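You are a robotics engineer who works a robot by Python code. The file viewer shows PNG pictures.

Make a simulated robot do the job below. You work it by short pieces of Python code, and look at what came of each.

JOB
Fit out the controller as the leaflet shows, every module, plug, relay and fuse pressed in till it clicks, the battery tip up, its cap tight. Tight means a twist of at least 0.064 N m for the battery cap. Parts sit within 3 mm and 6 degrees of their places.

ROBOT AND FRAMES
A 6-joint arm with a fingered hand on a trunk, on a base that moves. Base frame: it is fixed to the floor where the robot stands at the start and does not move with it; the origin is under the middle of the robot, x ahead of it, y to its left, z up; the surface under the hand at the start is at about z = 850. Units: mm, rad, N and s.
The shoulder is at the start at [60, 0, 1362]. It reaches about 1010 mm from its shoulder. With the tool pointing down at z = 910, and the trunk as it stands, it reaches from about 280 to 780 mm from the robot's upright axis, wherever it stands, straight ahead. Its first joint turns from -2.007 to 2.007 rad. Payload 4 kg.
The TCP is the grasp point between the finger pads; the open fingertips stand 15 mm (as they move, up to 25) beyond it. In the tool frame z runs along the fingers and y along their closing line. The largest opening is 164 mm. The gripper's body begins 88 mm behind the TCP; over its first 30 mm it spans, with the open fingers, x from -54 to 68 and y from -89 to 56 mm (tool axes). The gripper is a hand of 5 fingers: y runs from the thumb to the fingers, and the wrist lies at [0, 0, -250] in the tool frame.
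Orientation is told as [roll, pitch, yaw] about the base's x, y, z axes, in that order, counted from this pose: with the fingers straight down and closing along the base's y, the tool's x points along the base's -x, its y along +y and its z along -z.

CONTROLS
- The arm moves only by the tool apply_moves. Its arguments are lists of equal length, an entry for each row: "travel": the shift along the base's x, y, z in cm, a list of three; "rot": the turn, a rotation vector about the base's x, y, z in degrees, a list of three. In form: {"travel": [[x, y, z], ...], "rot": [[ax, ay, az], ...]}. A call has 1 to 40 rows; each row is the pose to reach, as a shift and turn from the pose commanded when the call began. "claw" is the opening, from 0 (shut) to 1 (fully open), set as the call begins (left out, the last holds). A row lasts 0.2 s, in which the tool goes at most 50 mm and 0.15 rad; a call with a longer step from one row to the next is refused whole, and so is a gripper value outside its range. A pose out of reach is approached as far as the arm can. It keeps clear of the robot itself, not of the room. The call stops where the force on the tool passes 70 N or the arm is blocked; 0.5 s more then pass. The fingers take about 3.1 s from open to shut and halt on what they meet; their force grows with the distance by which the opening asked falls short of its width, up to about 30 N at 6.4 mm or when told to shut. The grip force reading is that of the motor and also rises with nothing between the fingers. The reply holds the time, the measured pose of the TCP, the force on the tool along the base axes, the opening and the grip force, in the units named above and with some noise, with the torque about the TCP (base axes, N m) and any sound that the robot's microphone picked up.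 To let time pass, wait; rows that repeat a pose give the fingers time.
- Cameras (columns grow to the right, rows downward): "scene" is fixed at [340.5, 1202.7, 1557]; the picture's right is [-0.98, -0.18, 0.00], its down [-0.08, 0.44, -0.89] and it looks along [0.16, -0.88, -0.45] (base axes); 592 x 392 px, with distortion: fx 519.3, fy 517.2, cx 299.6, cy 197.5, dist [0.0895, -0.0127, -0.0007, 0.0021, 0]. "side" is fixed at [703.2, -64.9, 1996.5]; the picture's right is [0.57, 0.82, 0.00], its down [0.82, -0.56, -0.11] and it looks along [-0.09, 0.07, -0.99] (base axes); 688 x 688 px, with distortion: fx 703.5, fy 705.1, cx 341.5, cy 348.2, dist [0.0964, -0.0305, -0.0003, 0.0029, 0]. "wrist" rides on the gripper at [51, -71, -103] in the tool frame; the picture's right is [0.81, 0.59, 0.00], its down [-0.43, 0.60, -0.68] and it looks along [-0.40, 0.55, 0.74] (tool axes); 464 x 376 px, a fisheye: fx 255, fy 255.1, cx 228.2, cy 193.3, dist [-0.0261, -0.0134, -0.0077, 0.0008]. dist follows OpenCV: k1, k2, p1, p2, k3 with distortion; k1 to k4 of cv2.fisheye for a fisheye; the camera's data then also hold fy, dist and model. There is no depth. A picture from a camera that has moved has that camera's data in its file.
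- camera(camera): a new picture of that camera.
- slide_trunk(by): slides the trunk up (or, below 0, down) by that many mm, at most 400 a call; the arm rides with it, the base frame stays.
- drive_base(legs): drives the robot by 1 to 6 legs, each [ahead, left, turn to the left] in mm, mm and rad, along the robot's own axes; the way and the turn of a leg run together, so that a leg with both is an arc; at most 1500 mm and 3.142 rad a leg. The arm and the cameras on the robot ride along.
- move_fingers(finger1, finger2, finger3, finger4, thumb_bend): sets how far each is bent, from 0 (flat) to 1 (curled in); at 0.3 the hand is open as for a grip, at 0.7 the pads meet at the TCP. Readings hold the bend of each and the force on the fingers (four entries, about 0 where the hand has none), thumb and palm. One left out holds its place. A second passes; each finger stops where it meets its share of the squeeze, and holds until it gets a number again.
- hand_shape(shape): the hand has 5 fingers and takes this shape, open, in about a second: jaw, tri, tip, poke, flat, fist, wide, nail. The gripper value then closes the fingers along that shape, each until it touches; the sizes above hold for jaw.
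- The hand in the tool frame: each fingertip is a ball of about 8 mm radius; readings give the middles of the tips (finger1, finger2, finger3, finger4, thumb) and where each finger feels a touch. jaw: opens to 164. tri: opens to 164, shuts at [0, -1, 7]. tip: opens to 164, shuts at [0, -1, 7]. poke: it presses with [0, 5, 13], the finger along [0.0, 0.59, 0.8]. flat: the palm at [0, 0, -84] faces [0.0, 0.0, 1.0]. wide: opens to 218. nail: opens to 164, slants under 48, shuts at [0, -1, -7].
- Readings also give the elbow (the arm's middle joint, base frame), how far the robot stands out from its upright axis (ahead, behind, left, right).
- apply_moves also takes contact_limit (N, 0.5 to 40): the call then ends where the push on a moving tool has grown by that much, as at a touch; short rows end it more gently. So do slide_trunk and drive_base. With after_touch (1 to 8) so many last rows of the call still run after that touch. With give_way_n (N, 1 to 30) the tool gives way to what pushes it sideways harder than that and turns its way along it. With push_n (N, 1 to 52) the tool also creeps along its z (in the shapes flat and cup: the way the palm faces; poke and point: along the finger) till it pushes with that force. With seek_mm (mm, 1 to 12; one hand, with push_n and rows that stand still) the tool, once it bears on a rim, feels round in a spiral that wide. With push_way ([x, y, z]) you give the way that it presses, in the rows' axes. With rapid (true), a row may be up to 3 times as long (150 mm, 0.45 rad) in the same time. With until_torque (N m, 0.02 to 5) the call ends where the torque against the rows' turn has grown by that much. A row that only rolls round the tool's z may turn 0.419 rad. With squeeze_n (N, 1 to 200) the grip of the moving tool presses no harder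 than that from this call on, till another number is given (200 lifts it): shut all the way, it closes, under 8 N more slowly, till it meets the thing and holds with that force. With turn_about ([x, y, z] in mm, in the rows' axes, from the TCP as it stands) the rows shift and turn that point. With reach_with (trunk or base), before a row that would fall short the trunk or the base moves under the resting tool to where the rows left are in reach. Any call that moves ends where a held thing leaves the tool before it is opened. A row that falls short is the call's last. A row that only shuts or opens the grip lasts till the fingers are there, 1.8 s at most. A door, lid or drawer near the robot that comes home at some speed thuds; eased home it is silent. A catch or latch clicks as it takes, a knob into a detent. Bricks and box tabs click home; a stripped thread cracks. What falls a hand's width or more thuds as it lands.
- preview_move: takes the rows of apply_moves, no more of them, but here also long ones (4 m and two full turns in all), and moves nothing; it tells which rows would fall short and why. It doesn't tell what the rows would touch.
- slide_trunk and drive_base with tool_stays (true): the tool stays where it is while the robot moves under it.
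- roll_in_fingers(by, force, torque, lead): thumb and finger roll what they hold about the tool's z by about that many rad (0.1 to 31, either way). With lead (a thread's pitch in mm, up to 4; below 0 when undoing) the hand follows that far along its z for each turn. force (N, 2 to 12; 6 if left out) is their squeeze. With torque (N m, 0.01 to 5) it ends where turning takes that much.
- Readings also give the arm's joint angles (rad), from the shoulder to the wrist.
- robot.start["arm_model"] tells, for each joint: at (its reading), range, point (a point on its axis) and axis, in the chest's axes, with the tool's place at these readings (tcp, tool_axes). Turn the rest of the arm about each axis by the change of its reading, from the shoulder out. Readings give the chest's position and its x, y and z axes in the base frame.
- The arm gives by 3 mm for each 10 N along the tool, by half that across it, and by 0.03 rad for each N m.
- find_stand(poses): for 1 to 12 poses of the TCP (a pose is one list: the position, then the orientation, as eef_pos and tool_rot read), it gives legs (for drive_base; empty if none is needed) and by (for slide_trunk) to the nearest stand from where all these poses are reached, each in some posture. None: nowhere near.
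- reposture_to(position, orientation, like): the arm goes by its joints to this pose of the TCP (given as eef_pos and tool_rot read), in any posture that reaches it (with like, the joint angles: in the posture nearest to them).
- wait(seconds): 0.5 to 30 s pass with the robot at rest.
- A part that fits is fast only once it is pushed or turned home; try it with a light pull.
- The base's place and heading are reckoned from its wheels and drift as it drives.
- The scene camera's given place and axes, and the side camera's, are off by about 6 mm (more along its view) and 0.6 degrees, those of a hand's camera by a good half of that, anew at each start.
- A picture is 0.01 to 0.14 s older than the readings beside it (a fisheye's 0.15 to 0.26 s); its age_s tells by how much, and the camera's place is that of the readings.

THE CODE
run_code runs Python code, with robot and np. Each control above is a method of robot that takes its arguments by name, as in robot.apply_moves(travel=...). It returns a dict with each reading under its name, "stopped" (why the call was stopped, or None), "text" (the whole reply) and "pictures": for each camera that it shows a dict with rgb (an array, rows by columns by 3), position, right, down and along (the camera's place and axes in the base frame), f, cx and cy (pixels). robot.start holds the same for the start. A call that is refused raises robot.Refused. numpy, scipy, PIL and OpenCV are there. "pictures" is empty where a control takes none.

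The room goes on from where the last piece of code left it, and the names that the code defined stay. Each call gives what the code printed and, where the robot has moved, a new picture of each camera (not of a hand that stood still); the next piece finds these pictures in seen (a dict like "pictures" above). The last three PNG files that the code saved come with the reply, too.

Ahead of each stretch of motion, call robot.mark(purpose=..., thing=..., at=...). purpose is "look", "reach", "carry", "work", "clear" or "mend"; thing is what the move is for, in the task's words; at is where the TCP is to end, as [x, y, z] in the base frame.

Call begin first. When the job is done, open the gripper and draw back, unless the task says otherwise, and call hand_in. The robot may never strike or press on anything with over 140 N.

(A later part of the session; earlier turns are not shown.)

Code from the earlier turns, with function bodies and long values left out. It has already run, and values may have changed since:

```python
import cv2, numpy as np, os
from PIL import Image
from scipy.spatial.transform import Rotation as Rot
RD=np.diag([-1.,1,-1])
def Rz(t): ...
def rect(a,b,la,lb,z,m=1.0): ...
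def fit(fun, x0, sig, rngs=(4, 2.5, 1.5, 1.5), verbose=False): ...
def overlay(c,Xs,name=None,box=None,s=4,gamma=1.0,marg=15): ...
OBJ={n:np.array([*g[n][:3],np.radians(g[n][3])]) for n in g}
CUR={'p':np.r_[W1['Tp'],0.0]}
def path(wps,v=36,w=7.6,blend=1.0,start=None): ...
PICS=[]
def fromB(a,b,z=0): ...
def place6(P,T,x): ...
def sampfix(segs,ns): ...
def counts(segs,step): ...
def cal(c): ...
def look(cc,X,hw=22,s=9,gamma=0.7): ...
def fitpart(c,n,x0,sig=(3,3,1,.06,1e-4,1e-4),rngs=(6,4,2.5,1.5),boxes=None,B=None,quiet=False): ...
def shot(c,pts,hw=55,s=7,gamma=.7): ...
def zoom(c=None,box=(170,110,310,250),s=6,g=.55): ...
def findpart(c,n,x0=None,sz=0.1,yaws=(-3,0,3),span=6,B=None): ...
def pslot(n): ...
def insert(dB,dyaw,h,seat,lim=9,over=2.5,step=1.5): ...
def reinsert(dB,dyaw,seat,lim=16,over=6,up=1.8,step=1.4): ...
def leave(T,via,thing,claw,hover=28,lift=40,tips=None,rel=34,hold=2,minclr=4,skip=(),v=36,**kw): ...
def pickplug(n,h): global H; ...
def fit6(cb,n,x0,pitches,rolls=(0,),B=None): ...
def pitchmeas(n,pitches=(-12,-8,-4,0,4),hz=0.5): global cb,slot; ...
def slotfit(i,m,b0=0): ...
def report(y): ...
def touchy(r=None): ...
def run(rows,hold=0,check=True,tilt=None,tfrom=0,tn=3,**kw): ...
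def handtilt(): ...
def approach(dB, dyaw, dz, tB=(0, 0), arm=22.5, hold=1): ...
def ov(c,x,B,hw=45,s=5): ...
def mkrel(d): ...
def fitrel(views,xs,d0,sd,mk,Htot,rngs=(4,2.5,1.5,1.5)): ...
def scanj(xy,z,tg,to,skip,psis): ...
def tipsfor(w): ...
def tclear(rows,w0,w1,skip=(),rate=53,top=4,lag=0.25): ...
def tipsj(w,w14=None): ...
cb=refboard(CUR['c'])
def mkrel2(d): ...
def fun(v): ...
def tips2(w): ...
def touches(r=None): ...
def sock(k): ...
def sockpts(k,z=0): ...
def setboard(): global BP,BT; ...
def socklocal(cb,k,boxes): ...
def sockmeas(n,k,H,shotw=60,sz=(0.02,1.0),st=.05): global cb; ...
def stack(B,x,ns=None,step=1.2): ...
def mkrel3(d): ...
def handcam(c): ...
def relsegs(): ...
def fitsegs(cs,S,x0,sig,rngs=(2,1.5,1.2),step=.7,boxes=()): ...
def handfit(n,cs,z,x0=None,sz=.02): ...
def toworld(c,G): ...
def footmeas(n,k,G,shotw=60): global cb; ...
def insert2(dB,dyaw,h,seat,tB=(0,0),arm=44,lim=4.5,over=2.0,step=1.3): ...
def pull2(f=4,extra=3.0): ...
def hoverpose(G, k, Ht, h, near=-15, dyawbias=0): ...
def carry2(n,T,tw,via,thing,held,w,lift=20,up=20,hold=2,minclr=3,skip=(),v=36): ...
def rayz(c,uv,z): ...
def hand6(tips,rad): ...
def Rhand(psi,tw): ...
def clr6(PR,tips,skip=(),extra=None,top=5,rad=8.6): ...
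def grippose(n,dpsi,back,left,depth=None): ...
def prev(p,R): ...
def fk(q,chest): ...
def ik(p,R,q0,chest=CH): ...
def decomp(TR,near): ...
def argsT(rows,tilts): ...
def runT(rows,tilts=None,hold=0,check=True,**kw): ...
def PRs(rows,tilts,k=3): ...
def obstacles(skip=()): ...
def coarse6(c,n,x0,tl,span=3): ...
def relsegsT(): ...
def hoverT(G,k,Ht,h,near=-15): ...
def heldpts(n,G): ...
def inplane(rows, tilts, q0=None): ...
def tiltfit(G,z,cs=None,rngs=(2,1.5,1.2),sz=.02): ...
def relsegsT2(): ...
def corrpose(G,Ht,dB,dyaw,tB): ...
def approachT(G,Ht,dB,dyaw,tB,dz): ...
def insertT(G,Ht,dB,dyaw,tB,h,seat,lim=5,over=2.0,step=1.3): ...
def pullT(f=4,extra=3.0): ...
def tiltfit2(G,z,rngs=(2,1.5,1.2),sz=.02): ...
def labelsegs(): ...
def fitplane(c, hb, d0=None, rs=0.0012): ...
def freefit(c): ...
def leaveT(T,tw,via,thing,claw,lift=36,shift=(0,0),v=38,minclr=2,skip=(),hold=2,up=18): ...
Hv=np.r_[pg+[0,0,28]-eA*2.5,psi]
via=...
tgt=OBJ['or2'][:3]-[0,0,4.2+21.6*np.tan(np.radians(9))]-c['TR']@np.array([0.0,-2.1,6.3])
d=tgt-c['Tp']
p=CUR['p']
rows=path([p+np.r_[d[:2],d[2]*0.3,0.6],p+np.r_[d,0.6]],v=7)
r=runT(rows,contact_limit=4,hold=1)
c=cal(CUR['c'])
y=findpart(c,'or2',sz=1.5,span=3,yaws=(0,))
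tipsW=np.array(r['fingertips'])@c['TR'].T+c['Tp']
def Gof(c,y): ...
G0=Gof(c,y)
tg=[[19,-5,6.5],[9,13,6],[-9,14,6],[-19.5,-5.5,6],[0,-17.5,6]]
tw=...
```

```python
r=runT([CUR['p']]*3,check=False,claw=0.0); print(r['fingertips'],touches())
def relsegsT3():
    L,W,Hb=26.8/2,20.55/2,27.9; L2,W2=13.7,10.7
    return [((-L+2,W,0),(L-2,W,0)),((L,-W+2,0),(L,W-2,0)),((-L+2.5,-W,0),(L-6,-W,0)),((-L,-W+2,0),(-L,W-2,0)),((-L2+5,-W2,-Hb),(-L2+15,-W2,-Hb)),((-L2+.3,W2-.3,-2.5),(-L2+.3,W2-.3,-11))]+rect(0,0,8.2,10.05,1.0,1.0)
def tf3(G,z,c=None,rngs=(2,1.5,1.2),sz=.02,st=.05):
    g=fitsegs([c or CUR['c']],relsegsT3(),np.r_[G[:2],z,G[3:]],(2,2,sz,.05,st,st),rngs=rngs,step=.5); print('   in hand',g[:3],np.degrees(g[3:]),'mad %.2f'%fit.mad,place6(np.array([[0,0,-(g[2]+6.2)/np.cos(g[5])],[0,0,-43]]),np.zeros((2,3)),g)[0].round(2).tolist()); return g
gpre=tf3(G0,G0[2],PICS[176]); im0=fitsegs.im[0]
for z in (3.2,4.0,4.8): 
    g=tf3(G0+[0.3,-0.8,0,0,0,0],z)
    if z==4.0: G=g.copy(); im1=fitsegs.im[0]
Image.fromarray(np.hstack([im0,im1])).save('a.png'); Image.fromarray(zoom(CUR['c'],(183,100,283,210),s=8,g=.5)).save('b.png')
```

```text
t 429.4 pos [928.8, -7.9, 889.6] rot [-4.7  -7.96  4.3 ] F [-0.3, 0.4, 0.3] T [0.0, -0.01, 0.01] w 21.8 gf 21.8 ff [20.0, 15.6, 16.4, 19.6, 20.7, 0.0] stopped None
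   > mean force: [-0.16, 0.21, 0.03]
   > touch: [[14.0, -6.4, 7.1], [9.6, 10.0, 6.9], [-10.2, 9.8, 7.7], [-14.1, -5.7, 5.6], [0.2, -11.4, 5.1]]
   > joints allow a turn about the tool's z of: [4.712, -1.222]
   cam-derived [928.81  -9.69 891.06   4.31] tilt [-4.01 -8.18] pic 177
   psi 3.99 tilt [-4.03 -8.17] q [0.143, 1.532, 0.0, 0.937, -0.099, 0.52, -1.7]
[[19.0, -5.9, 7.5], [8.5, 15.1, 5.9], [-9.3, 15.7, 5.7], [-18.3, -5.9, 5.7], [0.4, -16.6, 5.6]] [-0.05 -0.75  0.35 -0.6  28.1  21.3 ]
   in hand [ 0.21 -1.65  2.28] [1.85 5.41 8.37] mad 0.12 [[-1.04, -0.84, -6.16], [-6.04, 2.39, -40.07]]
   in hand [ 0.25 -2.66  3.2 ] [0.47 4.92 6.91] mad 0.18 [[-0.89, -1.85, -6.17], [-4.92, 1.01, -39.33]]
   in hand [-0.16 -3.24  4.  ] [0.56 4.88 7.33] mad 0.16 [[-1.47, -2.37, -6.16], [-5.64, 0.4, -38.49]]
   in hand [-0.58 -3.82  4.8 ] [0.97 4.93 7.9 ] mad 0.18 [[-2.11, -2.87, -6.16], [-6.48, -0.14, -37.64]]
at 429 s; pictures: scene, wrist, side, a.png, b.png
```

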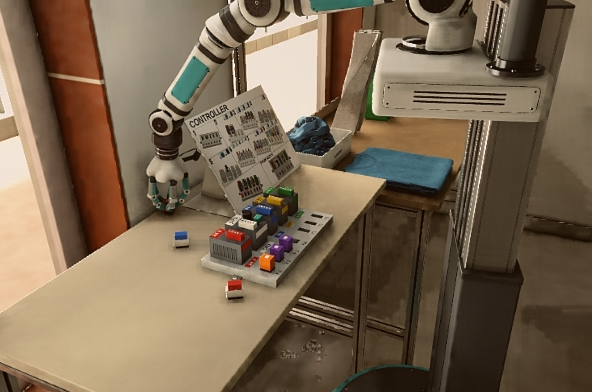

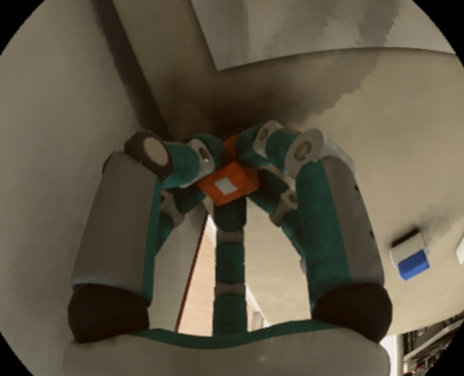

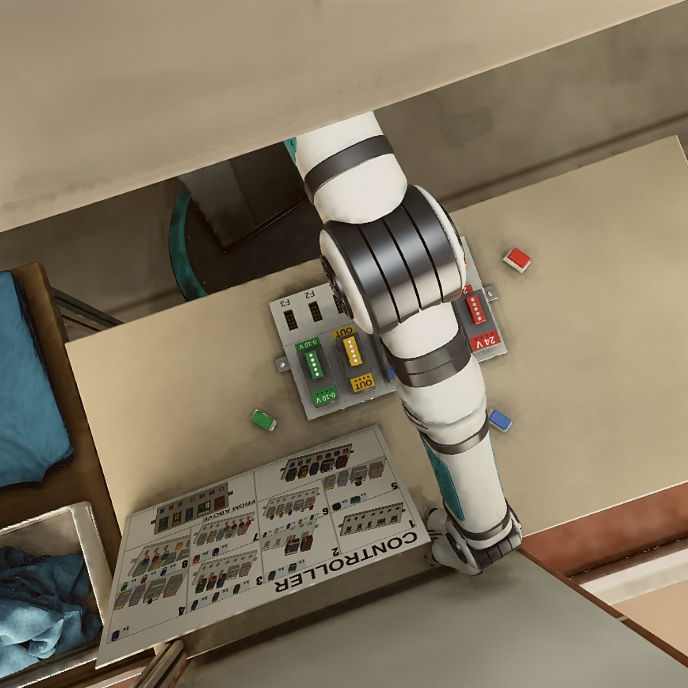

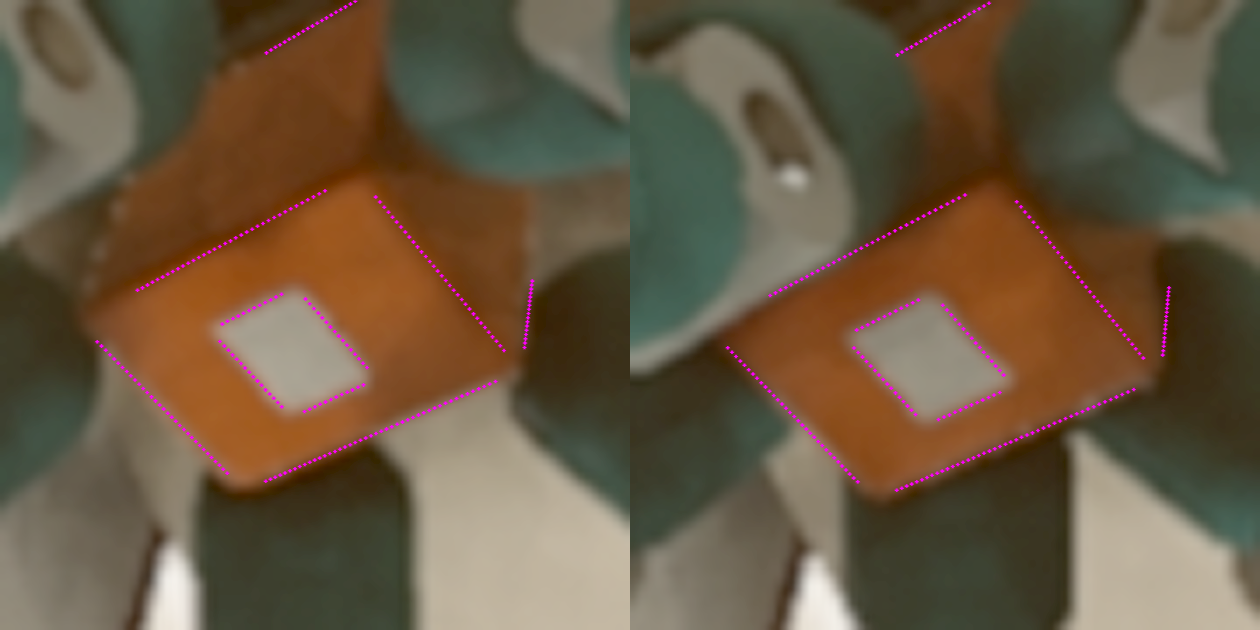

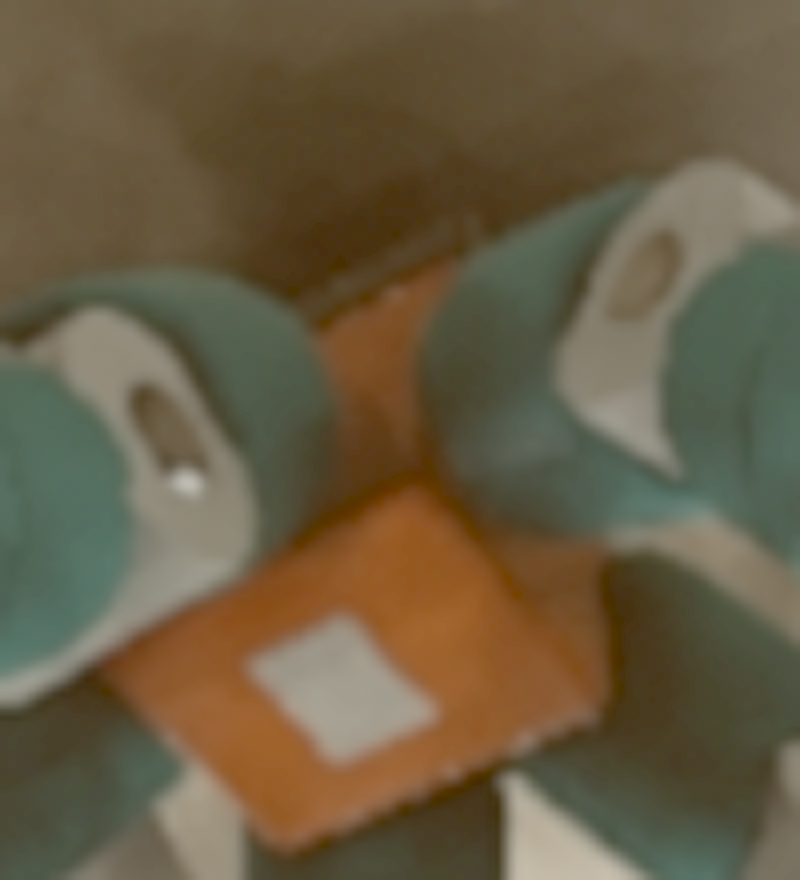

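```python
G=tf3(G+[1,1.3,0,0,0,0],1.9); Gc=G.copy(); Gc[4:]-=np.radians([0.5,0.9])
def carryT(n,G,T,tw,via,thing,lift=18,up=20,v=34,minclr=3,w=19,skip=()):
    p=CUR['p']; rows=path([p+[0,0,lift,0]]+via+[T+[0,0,up,0],T],v=v); N=len(rows)
    s=np.clip((np.arange(N)-2)/(N-6),0,1)[:,None]; tl=CUR['t']+(tw-CUR['t'])*s; tl2,Q=inplane(rows,tl); tl2[:1]=tl[:1]; tl2[-2:]=tl[-2:]
    cl=clr6(PRs(rows,tl2)[2:],CUR['c']['rd']['fingertips'],skip=[n,'table',*skip],extra=heldpts(n,G)); print(T,tw,N,cl); print('   q5',Q[:,4].round(2),'\n   q6',Q[:,5].round(2),'q4max %.2f'%Q[:,3].max())
    if cl[0][1][0]<minclr: print('NOT MOVED'); return None
    robot.mark(purpose='carry',thing=thing,at=[float(v) for v in T[:3]])
    return runT(rows,tl2,hold=2)
T,tw=hoverT(Gc,'K4',43,6.0)
via=[np.r_[fromB(326,72)[:2],925,-1],np.r_[fromB(270,86)[:2],955,-6],np.r_[fromB(120,40)[:2],1012,-12],np.r_[fromB(-5,6)[:2],1006,-15],np.r_[T[:2],972,T[3]]]
r=carryT('or2',G,T,tw,via,'orange relay to K4',lift=16,minclr=4)
if r is not None:
    G=tf3(G,1.9); m=footmeas('or2','K4',G); Image.fromarray(zoom(CUR['c'],(183,100,283,210),s=8,g=.5)).save('b.png')
```

```text
in hand [ 0.92 -1.74  1.9 ] [0.13 6.45 6.56] mad 0.16 [[-0.01, -0.83, -6.15], [-3.98, 3.08, -40.54]]
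[547.73 106.7  919.34 -15.23] [-7.23 -3.9 ] 19 [('board', (5.7, 'held', 54)), ('wall', (7.3, 'f4', 0)), ('pur2', (8.4, 'f2', 54)), ('leaflet', (12.9, 'cam', 5)), ('pblue', (16.0, 'held', 41))]
   q5 [-0.11 -0.12 -0.13 -0.15 -0.18 -0.22 -0.27 -0.28 -0.21 -0.11 -0.    0.    0.04 -0.    0.01  0.24  0.39  0.41  0.4 ] 
   q6 [ 0.52  0.52  0.53  0.53  0.48  0.43  0.37  0.31  0.25  0.19  0.14  0.07  0.01 -0.06 -0.14 -0.23 -0.3  -0.33 -0.34] q4max 2.36
t 433.9 pos [548.3, 107.4, 918.1] rot [ -6.07  -5.73 -14.67] F [0.3, -0.3, 0.2] T [-0.01, 0.0, -0.02] w 22.7 gf 22.1 ff [22.0, 16.7, 16.7, 21.3, 23.2, 0.1] stopped None
   > mean force: [-0.12, 0.06, -0.48]
   > touch: [[14.7, -6.1, 6.6], [9.8, 8.6, 7.1], [-9.8, 8.2, 6.4], [-13.5, -6.2, 6.1], [0.3, -12.9, 4.8]]
   > joints allow a turn about the tool's z of: [4.538, -1.396]
   cam-derived [547.33 106.3  920.15 -14.69] tilt [-7.36 -3.93] pic 178
   psi -14.99 tilt [-7.37 -3.91] q [-0.143, 1.143, 0.0, 2.26, 0.417, -0.34, -1.566]
   in hand [ 1.22 -2.47  1.9 ] [-0.99  7.54  5.12] mad 0.19 [[0.5, -1.4, -6.13], [-2.6, 3.16, -40.56]]
   board fit: cam shift [-0.68 -0.86 -1.39] [ 0.1  -0.    0.13] n 690 mad 0.23
   socket local [-0.36 -0.04] 0.15 mad 0.10 184
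      {'foot': array([ 0.35, -1.03,  5.54]), 'top': array([-0.05, -2.18, 48.53]), 'dyaw': np.float64(-0.6493984061037565), 'tB': array([ 1.53, -0.53])} 
      touch [ 0.6  -2.25  0.25 -2.32 28.2  21.3 ]
at 434 s; pictures: scene, wrist, side, a.png, b.png
```

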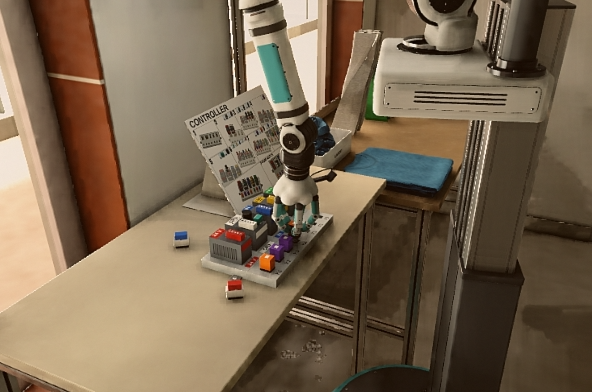

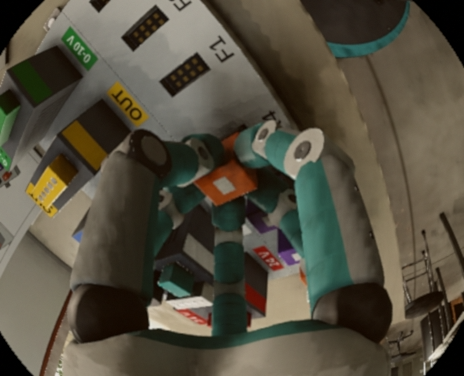

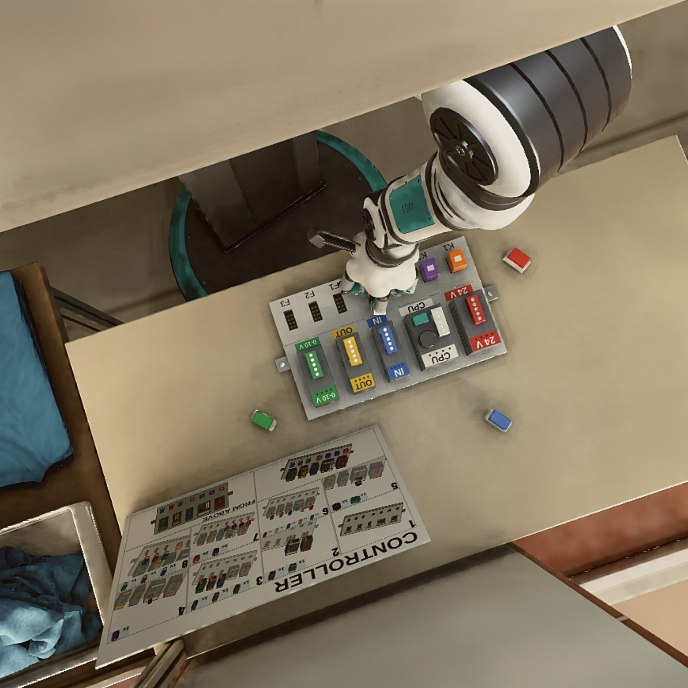

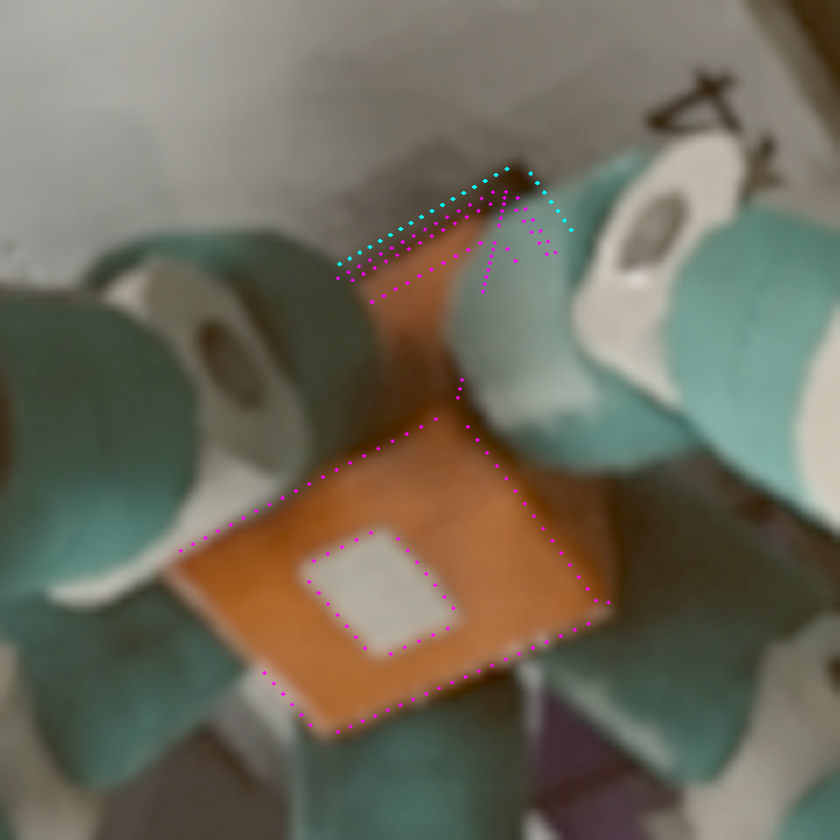

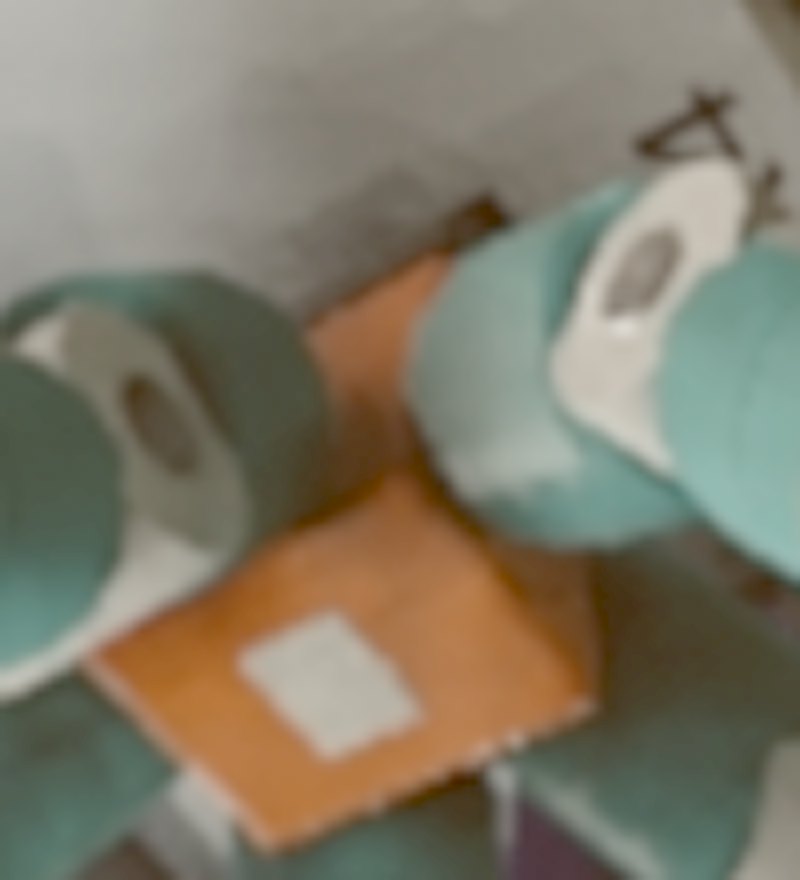

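```python
for z in (1.2,1.9,2.6):
  for pit in (3.5,5.5):
    g=tf3(np.r_[G[:2]+np.array([-.54,-.7])*(z-1.9),0,np.radians([0,4.0,pit])],z,rngs=(1.5,1.5,1.2))
G=tf3(np.r_[G[:2],0,np.radians([0,4.0,4.5])],1.9,rngs=(1.5,1.5,1.2)); m=footmeas('or2','K4',G)
d=handcam(CUR['c']); P,T_=sampfix(relsegsT3(),counts(relsegsT3(),1)); Image.fromarray(overlay(d,[place6(P,T_,G)[0]],None,box=(183,105,273,215),s=9,gamma=.5)).save('b.png')
print(cal(CUR['c'])['Tp'],cb['Tp'])
```

```text
in hand [ 1.67 -1.9   1.21] [-0.04  4.6   2.67] mad 0.26 [[1.33, -1.31, -6.18], [-0.33, 1.54, -41.61]]
   in hand [ 1.67 -1.9   1.21] [-0.07  4.7   2.72] mad 0.26 [[1.32, -1.29, -6.18], [-0.36, 1.62, -41.6]]
   in hand [ 1.33 -2.39  1.91] [-0.06  4.37  3.24] mad 0.25 [[0.87, -1.77, -6.18], [-1.1, 0.89, -40.9]]
   in hand [ 1.32 -2.39  1.91] [-0.05  4.37  3.28] mad 0.25 [[0.86, -1.77, -6.18], [-1.13, 0.89, -40.9]]
   in hand [ 0.99 -2.86  2.61] [-0.41  4.55  3.87] mad 0.23 [[0.4, -2.16, -6.17], [-1.91, 0.55, -40.16]]
   in hand [ 0.99 -2.86  2.61] [-0.37  4.54  3.92] mad 0.23 [[0.39, -2.16, -6.17], [-1.95, 0.54, -40.16]]
   in hand [ 1.33 -2.39  1.91] [-0.06  4.37  3.25] mad 0.25 [[0.87, -1.77, -6.18], [-1.11, 0.89, -40.9]]
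   board fit: cam shift [-0.68 -0.86 -1.39] [ 0.1  -0.    0.13] n 690 mad 0.23
   socket local [-0.36 -0.03] 0.15 mad 0.11 154
      {'foot': array([ 1.86, -3.33,  5.59]), 'top': array([ 0.05, -2.11, 48.53]), 'dyaw': np.float64(0.21714935755629483), 'tB': array([-1.62, -2.42])} 
      touch [ 0.6  -2.25  0.25 -2.32 28.2  21.3 ]
[547.33 106.3  920.15] [546.65 105.44 918.75]
at 434 s; pictures: a.png, b.png
```

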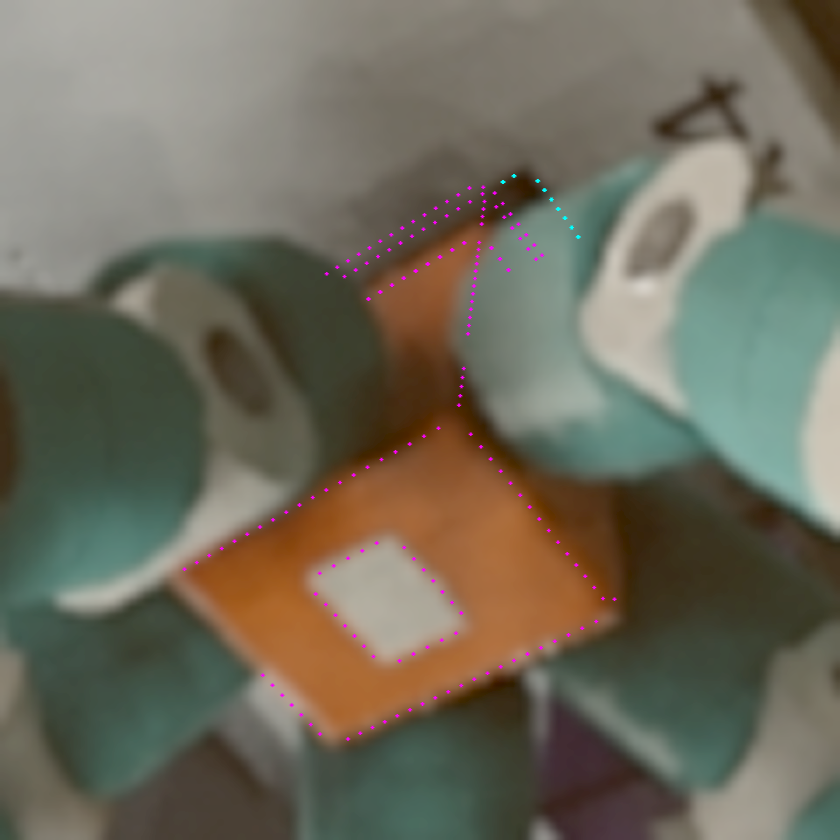

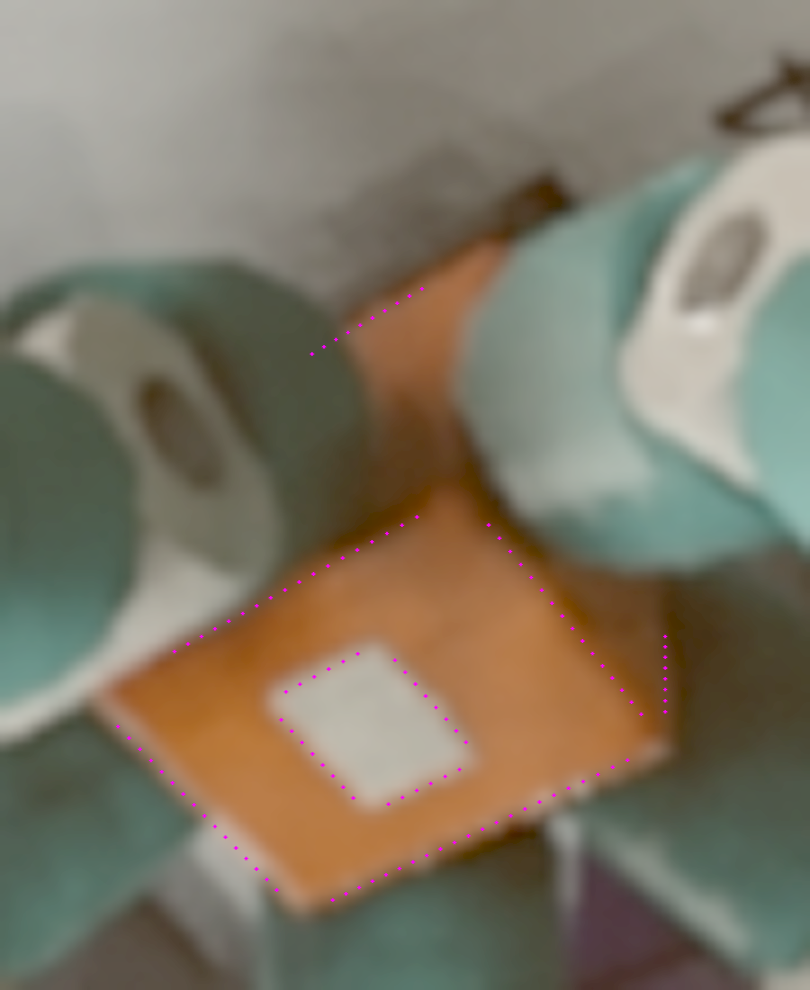

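```python
def approachT(G,Ht,dB,dyaw,tB,dz,hold=2):
    p1,t1=corrpose(G,Ht,dB,dyaw,tB); p=CUR['p']; t=CUR['t']
    return runT([p+(p1-p)*0.65-[0,0,dz*.4,0],p1-[0,0,dz,0]],[t+(t1-t)*.65,t1],hold=hold,check=False)
G=np.r_[0.95,-2.9,2.7,np.radians([-0.2,3.9,4.0])]; m=footmeas('or2','K4',G)
robot.mark(purpose='work',thing='orange relay into K4',at=[547.,107.,905.])
r=approachT(G,43,-m['foot'][:2],-m['dyaw']*0.5,-m['tB']*0.9,m['foot'][2]-3.2)
g=tf3(G,2.7,rngs=(1.5,1.5,1.2)); m=footmeas('or2','K4',G); Image.fromarray(zoom(CUR['c'],(203,105,263,165),s=14,g=.5)).save('b.png')
```

```text
board fit: cam shift [-0.68 -0.86 -1.39] [ 0.1  -0.    0.13] n 690 mad 0.23
   socket local [-0.36 -0.02] 0.15 mad 0.11 151
      {'foot': array([ 0.84, -4.12,  6.38]), 'top': array([-0.41, -2.54, 49.33]), 'dyaw': np.float64(0.01868088944333124), 'tB': array([-2.1 , -1.67])} 
      touch [ 0.6  -2.25  0.25 -2.32 28.2  21.3 ]
t 435.2 pos [549.9, 110.0, 916.5] rot [ -4.41  -4.24 -14.84] F [0.1, 0.0, -0.2] T [-0.01, 0.0, -0.01] w 22.7 gf 21.5 ff [22.9, 17.0, 16.7, 21.6, 23.8, 0.1] stopped None
   > mean force: [0.15, -0.1, -0.57]
   > touch: [[14.0, -7.2, 7.3], [9.6, 9.9, 6.2], [-9.8, 8.8, 7.2], [-14.2, -7.4, 6.7], [-0.6, -13.5, 4.7]]
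   > joints allow a turn about the tool's z of: [4.538, -1.396]
   cam-derived [549.74 108.31 917.43 -14.83] tilt [-5.33 -2.94] pic 179
   psi -14.99 tilt [-5.34 -2.94] q [-0.115, 1.145, 0.0, 2.244, 0.326, -0.305, -1.508]
   in hand [ 0.93 -2.98  2.7 ] [-0.29  5.45  5.14] mad 0.25 [[0.12, -2.13, -6.16], [-2.92, 1.1, -39.93]]
   board fit: cam shift [-1.48 -0.53 -0.82] [0.12 0.   0.15] n 664 mad 0.20
   socket local [-0.43 -0.07] 0.21 mad 0.17 206
      {'foot': array([ 0.82, -0.18,  4.09]), 'top': array([ 0.69,  0.1 , 47.09]), 'dyaw': np.float64(0.049985647988094684), 'tB': array([-0.38, -0.18])} 
      touch [-0.1  -2.07  0.25 -2.27 28.2  22.85]
at 435 s; pictures: scene, wrist, side, a.png, b.png
```

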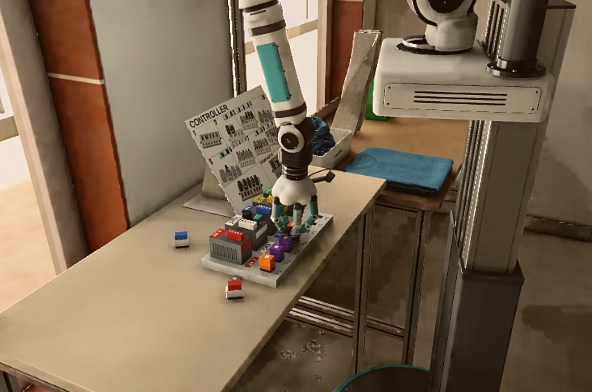

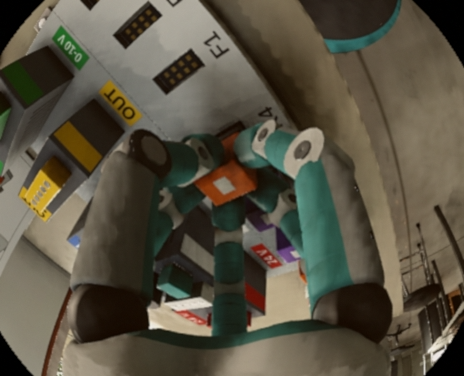

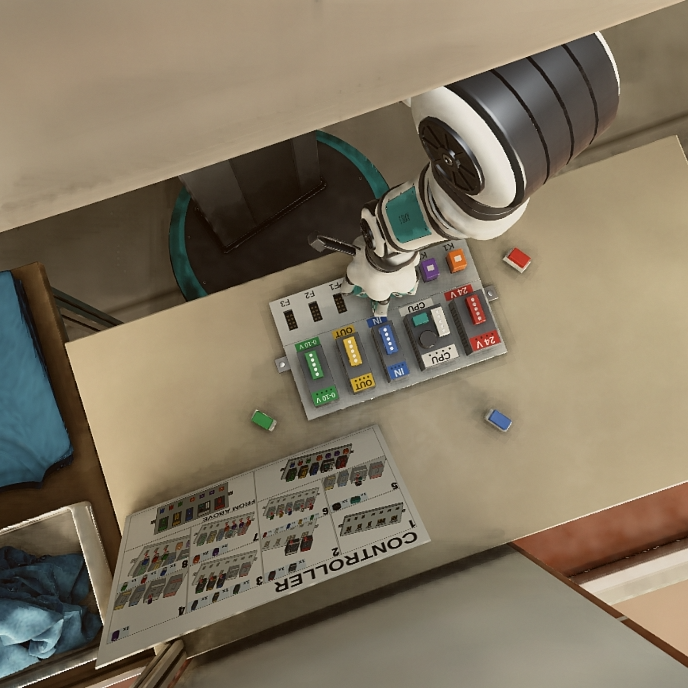

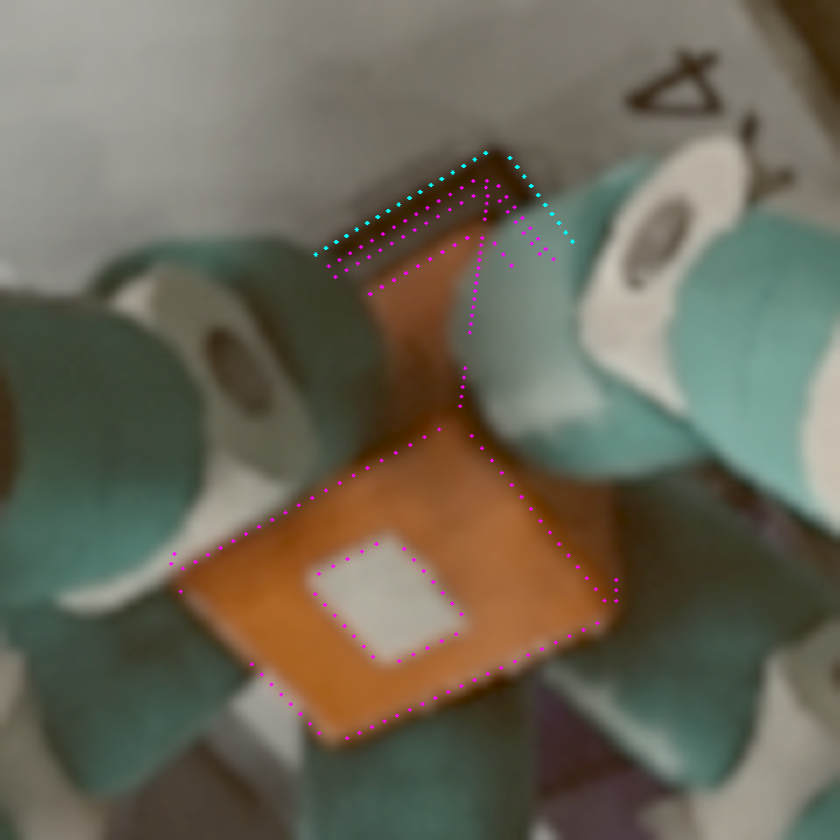

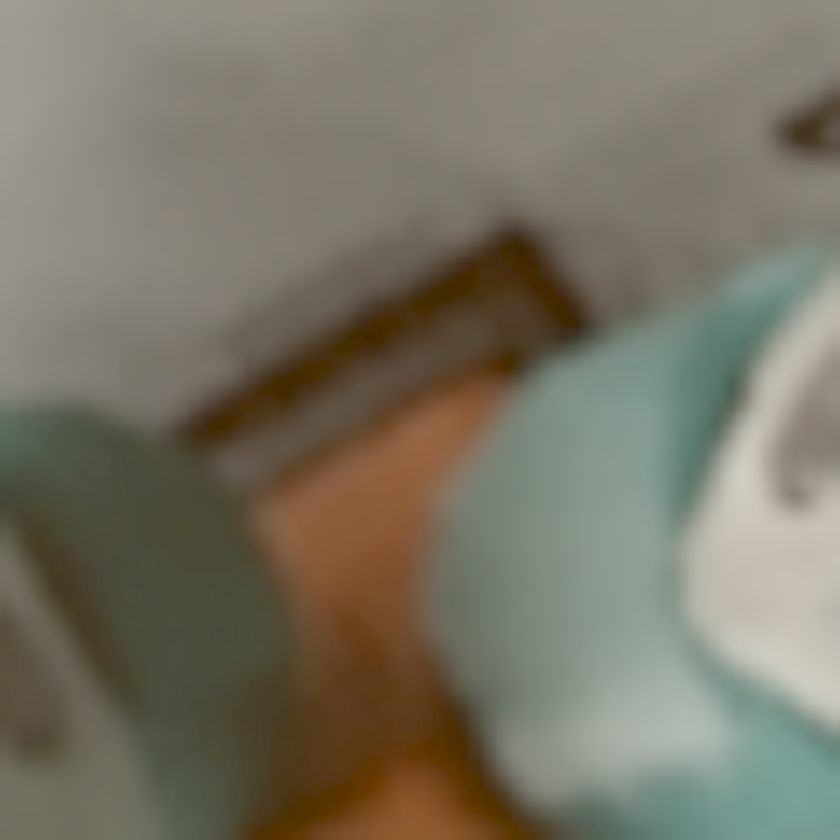

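```python
r=insertT(G,43,(-0.35,0.15),0,(0.2,0),4.0,7.4,lim=5)
m=footmeas('or2','K4',G)
```

```text
t 437.3 pos [549.4, 108.9, 910.1] rot [ -3.9   -4.35 -14.9 ] F [-1.2, 0.3, -1.2] T [0.01, 0.01, -0.01] w 22.5 gf 22.2 ff [23.6, 16.1, 16.5, 21.9, 24.7, 0.0] stopped stopped in row 8: the force on the tool changed by as much as was asked; the commanded pose now lies on the row's line, as far along as the tool got
   > touch: [[14.8, -6.7, 6.7], [10.3, 9.2, 7.3], [-9.9, 10.0, 7.0], [-14.0, -6.1, 5.4], [-0.1, -12.8, 5.5]]
   > joints allow a turn about the tool's z of: [4.363, -1.396]
   > stopped in row 8: the force on the tool changed by as much as was asked; the commanded pose now lies on the row's line, as far along as the tool got
   cam-derived [549.05 109.36 910.81 -14.82] tilt [-4.69 -3.31] pic 180
   psi -14.96 tilt [-4.69 -3.3 ] q [-0.108, 1.166, 0.0, 2.234, 0.284, -0.319, -1.473]
   sunk 6.6 of 11.4 no sound
   board fit: cam shift [-0.49 -1.66 -1.21] [0.06 0.02 0.13] n 617 mad 0.22
   socket local [-0.37 -0.03] 0.18 mad 0.11 139
      {'foot': array([ 1.21,  0.23, -2.94]), 'top': array([ 0.94,  0.02, 40.06]), 'dyaw': np.float64(0.09062096136867126), 'tB': array([ 0.27, -0.36])} 
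      touch [ 0.4  -1.6   0.3  -2.27 28.8  22.4 ]
at 437 s; pictures: scene, wrist, side, a.png
```

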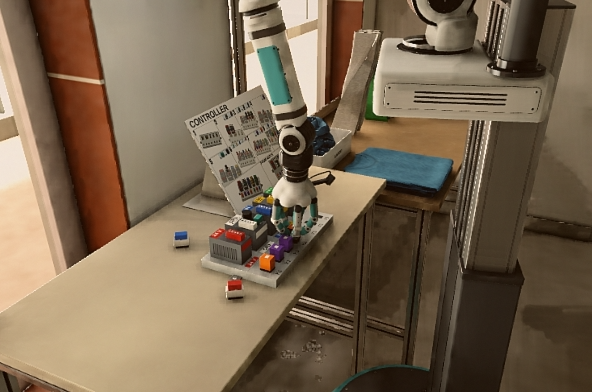

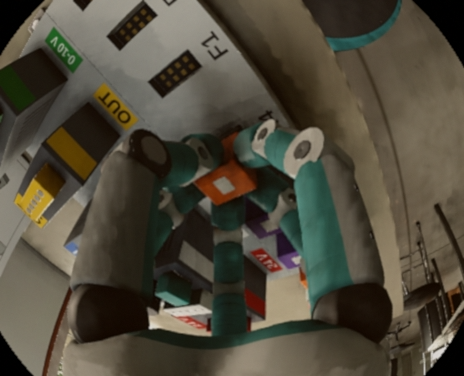

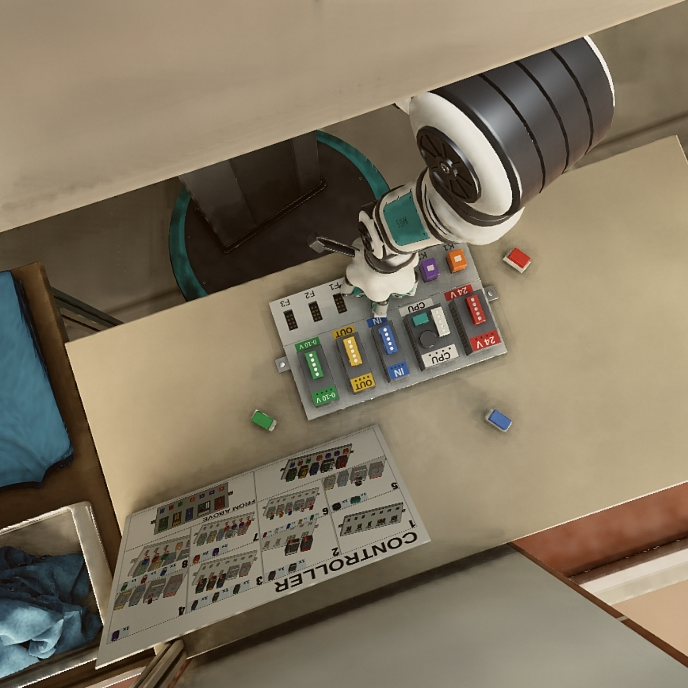

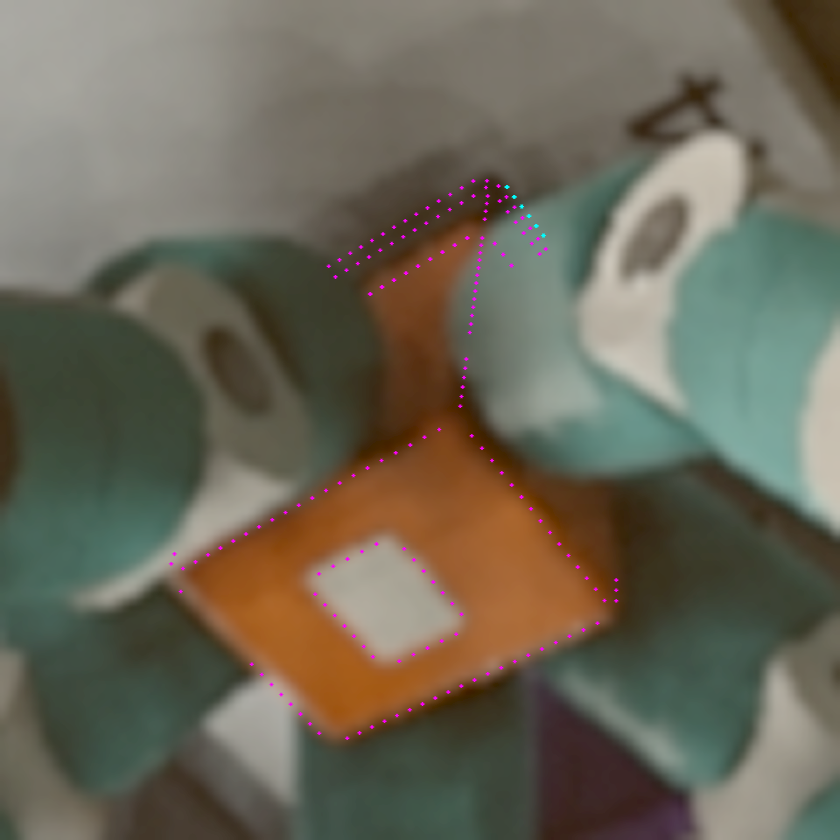

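```python
r=insertT(G,43,(-0.5,0),0,(0,0),0,4.6,lim=21,over=8,step=1.6)
if 'snap' in r['text']:
    r=pullT()
m=footmeas('or2','K4',G)
ims=[]
for i,n in [(144,'fgreen'),(147,'fgreen'),(110,'fblue'),(164,'fblue'),(75,'fblue'),(153,'fred'),(156,'fred'),(169,'fblue')]:
    cc=cal(PICS[i]); d=np.linalg.norm(OBJ[n][:3]-cc['position']); hw=int(np.clip(255*36/d,22,70))
    im=look(cc,OBJ[n][None,:3]-[0,0,20],hw=hw,s=8,gamma=.6); ims.append(cv2.resize(im,(400,400),interpolation=cv2.INTER_AREA))
Image.fromarray(np.vstack([np.hstack(ims[:4]),np.hstack(ims[4:])])).save('b.png')
```

```text
t 439.2 pos [549.2, 109.4, 903.1] rot [ -3.72  -4.64 -14.9 ] F [0.0, -2.2, 15.6] T [-0.01, -0.07, 0.03] w 22.5 gf 21.7 ff [22.9, 18.2, 19.5, 22.7, 24.6, 0.1] stopped None
   > touch: [[14.5, -6.3, 6.8], [10.1, 9.0, 7.2], [-9.7, 9.0, 7.5], [-13.5, -5.4, 6.2], [0.0, -13.0, 4.4]]
   > joints allow a turn about the tool's z of: [4.363, -1.571]
   > heard: snap
   cam-derived [549.51 109.5  903.67 -14.84] tilt [-4.76 -3.55] pic 181
   psi -14.99 tilt [-4.76 -3.55] q [-0.108, 1.187, 0.0, 2.22, 0.276, -0.33, -1.463]
   sunk 7.1 of 4.6 SNAP
t 440.5 pos [549.0, 109.2, 903.4] rot [ -3.72  -4.58 -14.9 ] F [0.5, -1.8, 0.2] T [-0.01, -0.07, -0.03] w 22.6 gf 21.8 ff [20.8, 17.6, 19.8, 21.1, 22.1, 0.0] stopped stopped in row 4: the force on the tool changed by as much as was asked; the commanded pose now lies on the row's line, as far along as the tool got
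   > touch: [[13.2, -6.0, 7.1], [8.4, 9.1, 6.8], [-9.9, 9.4, 7.2], [-14.0, -4.9, 5.8], [-0.4, -13.3, 5.1]]
   > joints allow a turn about the tool's z of: [4.363, -1.571]
   > stopped in row 4: the force on the tool changed by as much as was asked; the commanded pose now lies on the row's line, as far along as the tool got
   cam-derived [549.39 109.3  904.04 -14.88] tilt [-4.79 -3.46] pic 182
   psi -15.03 tilt [-4.79 -3.46] q [-0.11, 1.185, 0.0, 2.224, 0.278, -0.33, -1.463]
   rose 0.37 Fz 0.2
   board fit: cam shift [-1.67 -1.88 -0.58] [0.16 0.06 0.18] n 594 mad 0.22
   socket local [-0.31 -0.03] 0.15 mad 0.14 133
      {'foot': array([ 0.48, -0.24, -9.09]), 'top': array([ 0.13, -0.47, 33.91]), 'dyaw': np.float64(0.0706314164217332), 'tB': array([ 0.31, -0.47])} 
      touch [-0.4  -2.03  0.15 -2.35 27.2  22.55]
at 440 s; pictures: scene, wrist, side, a.png, b.png
```

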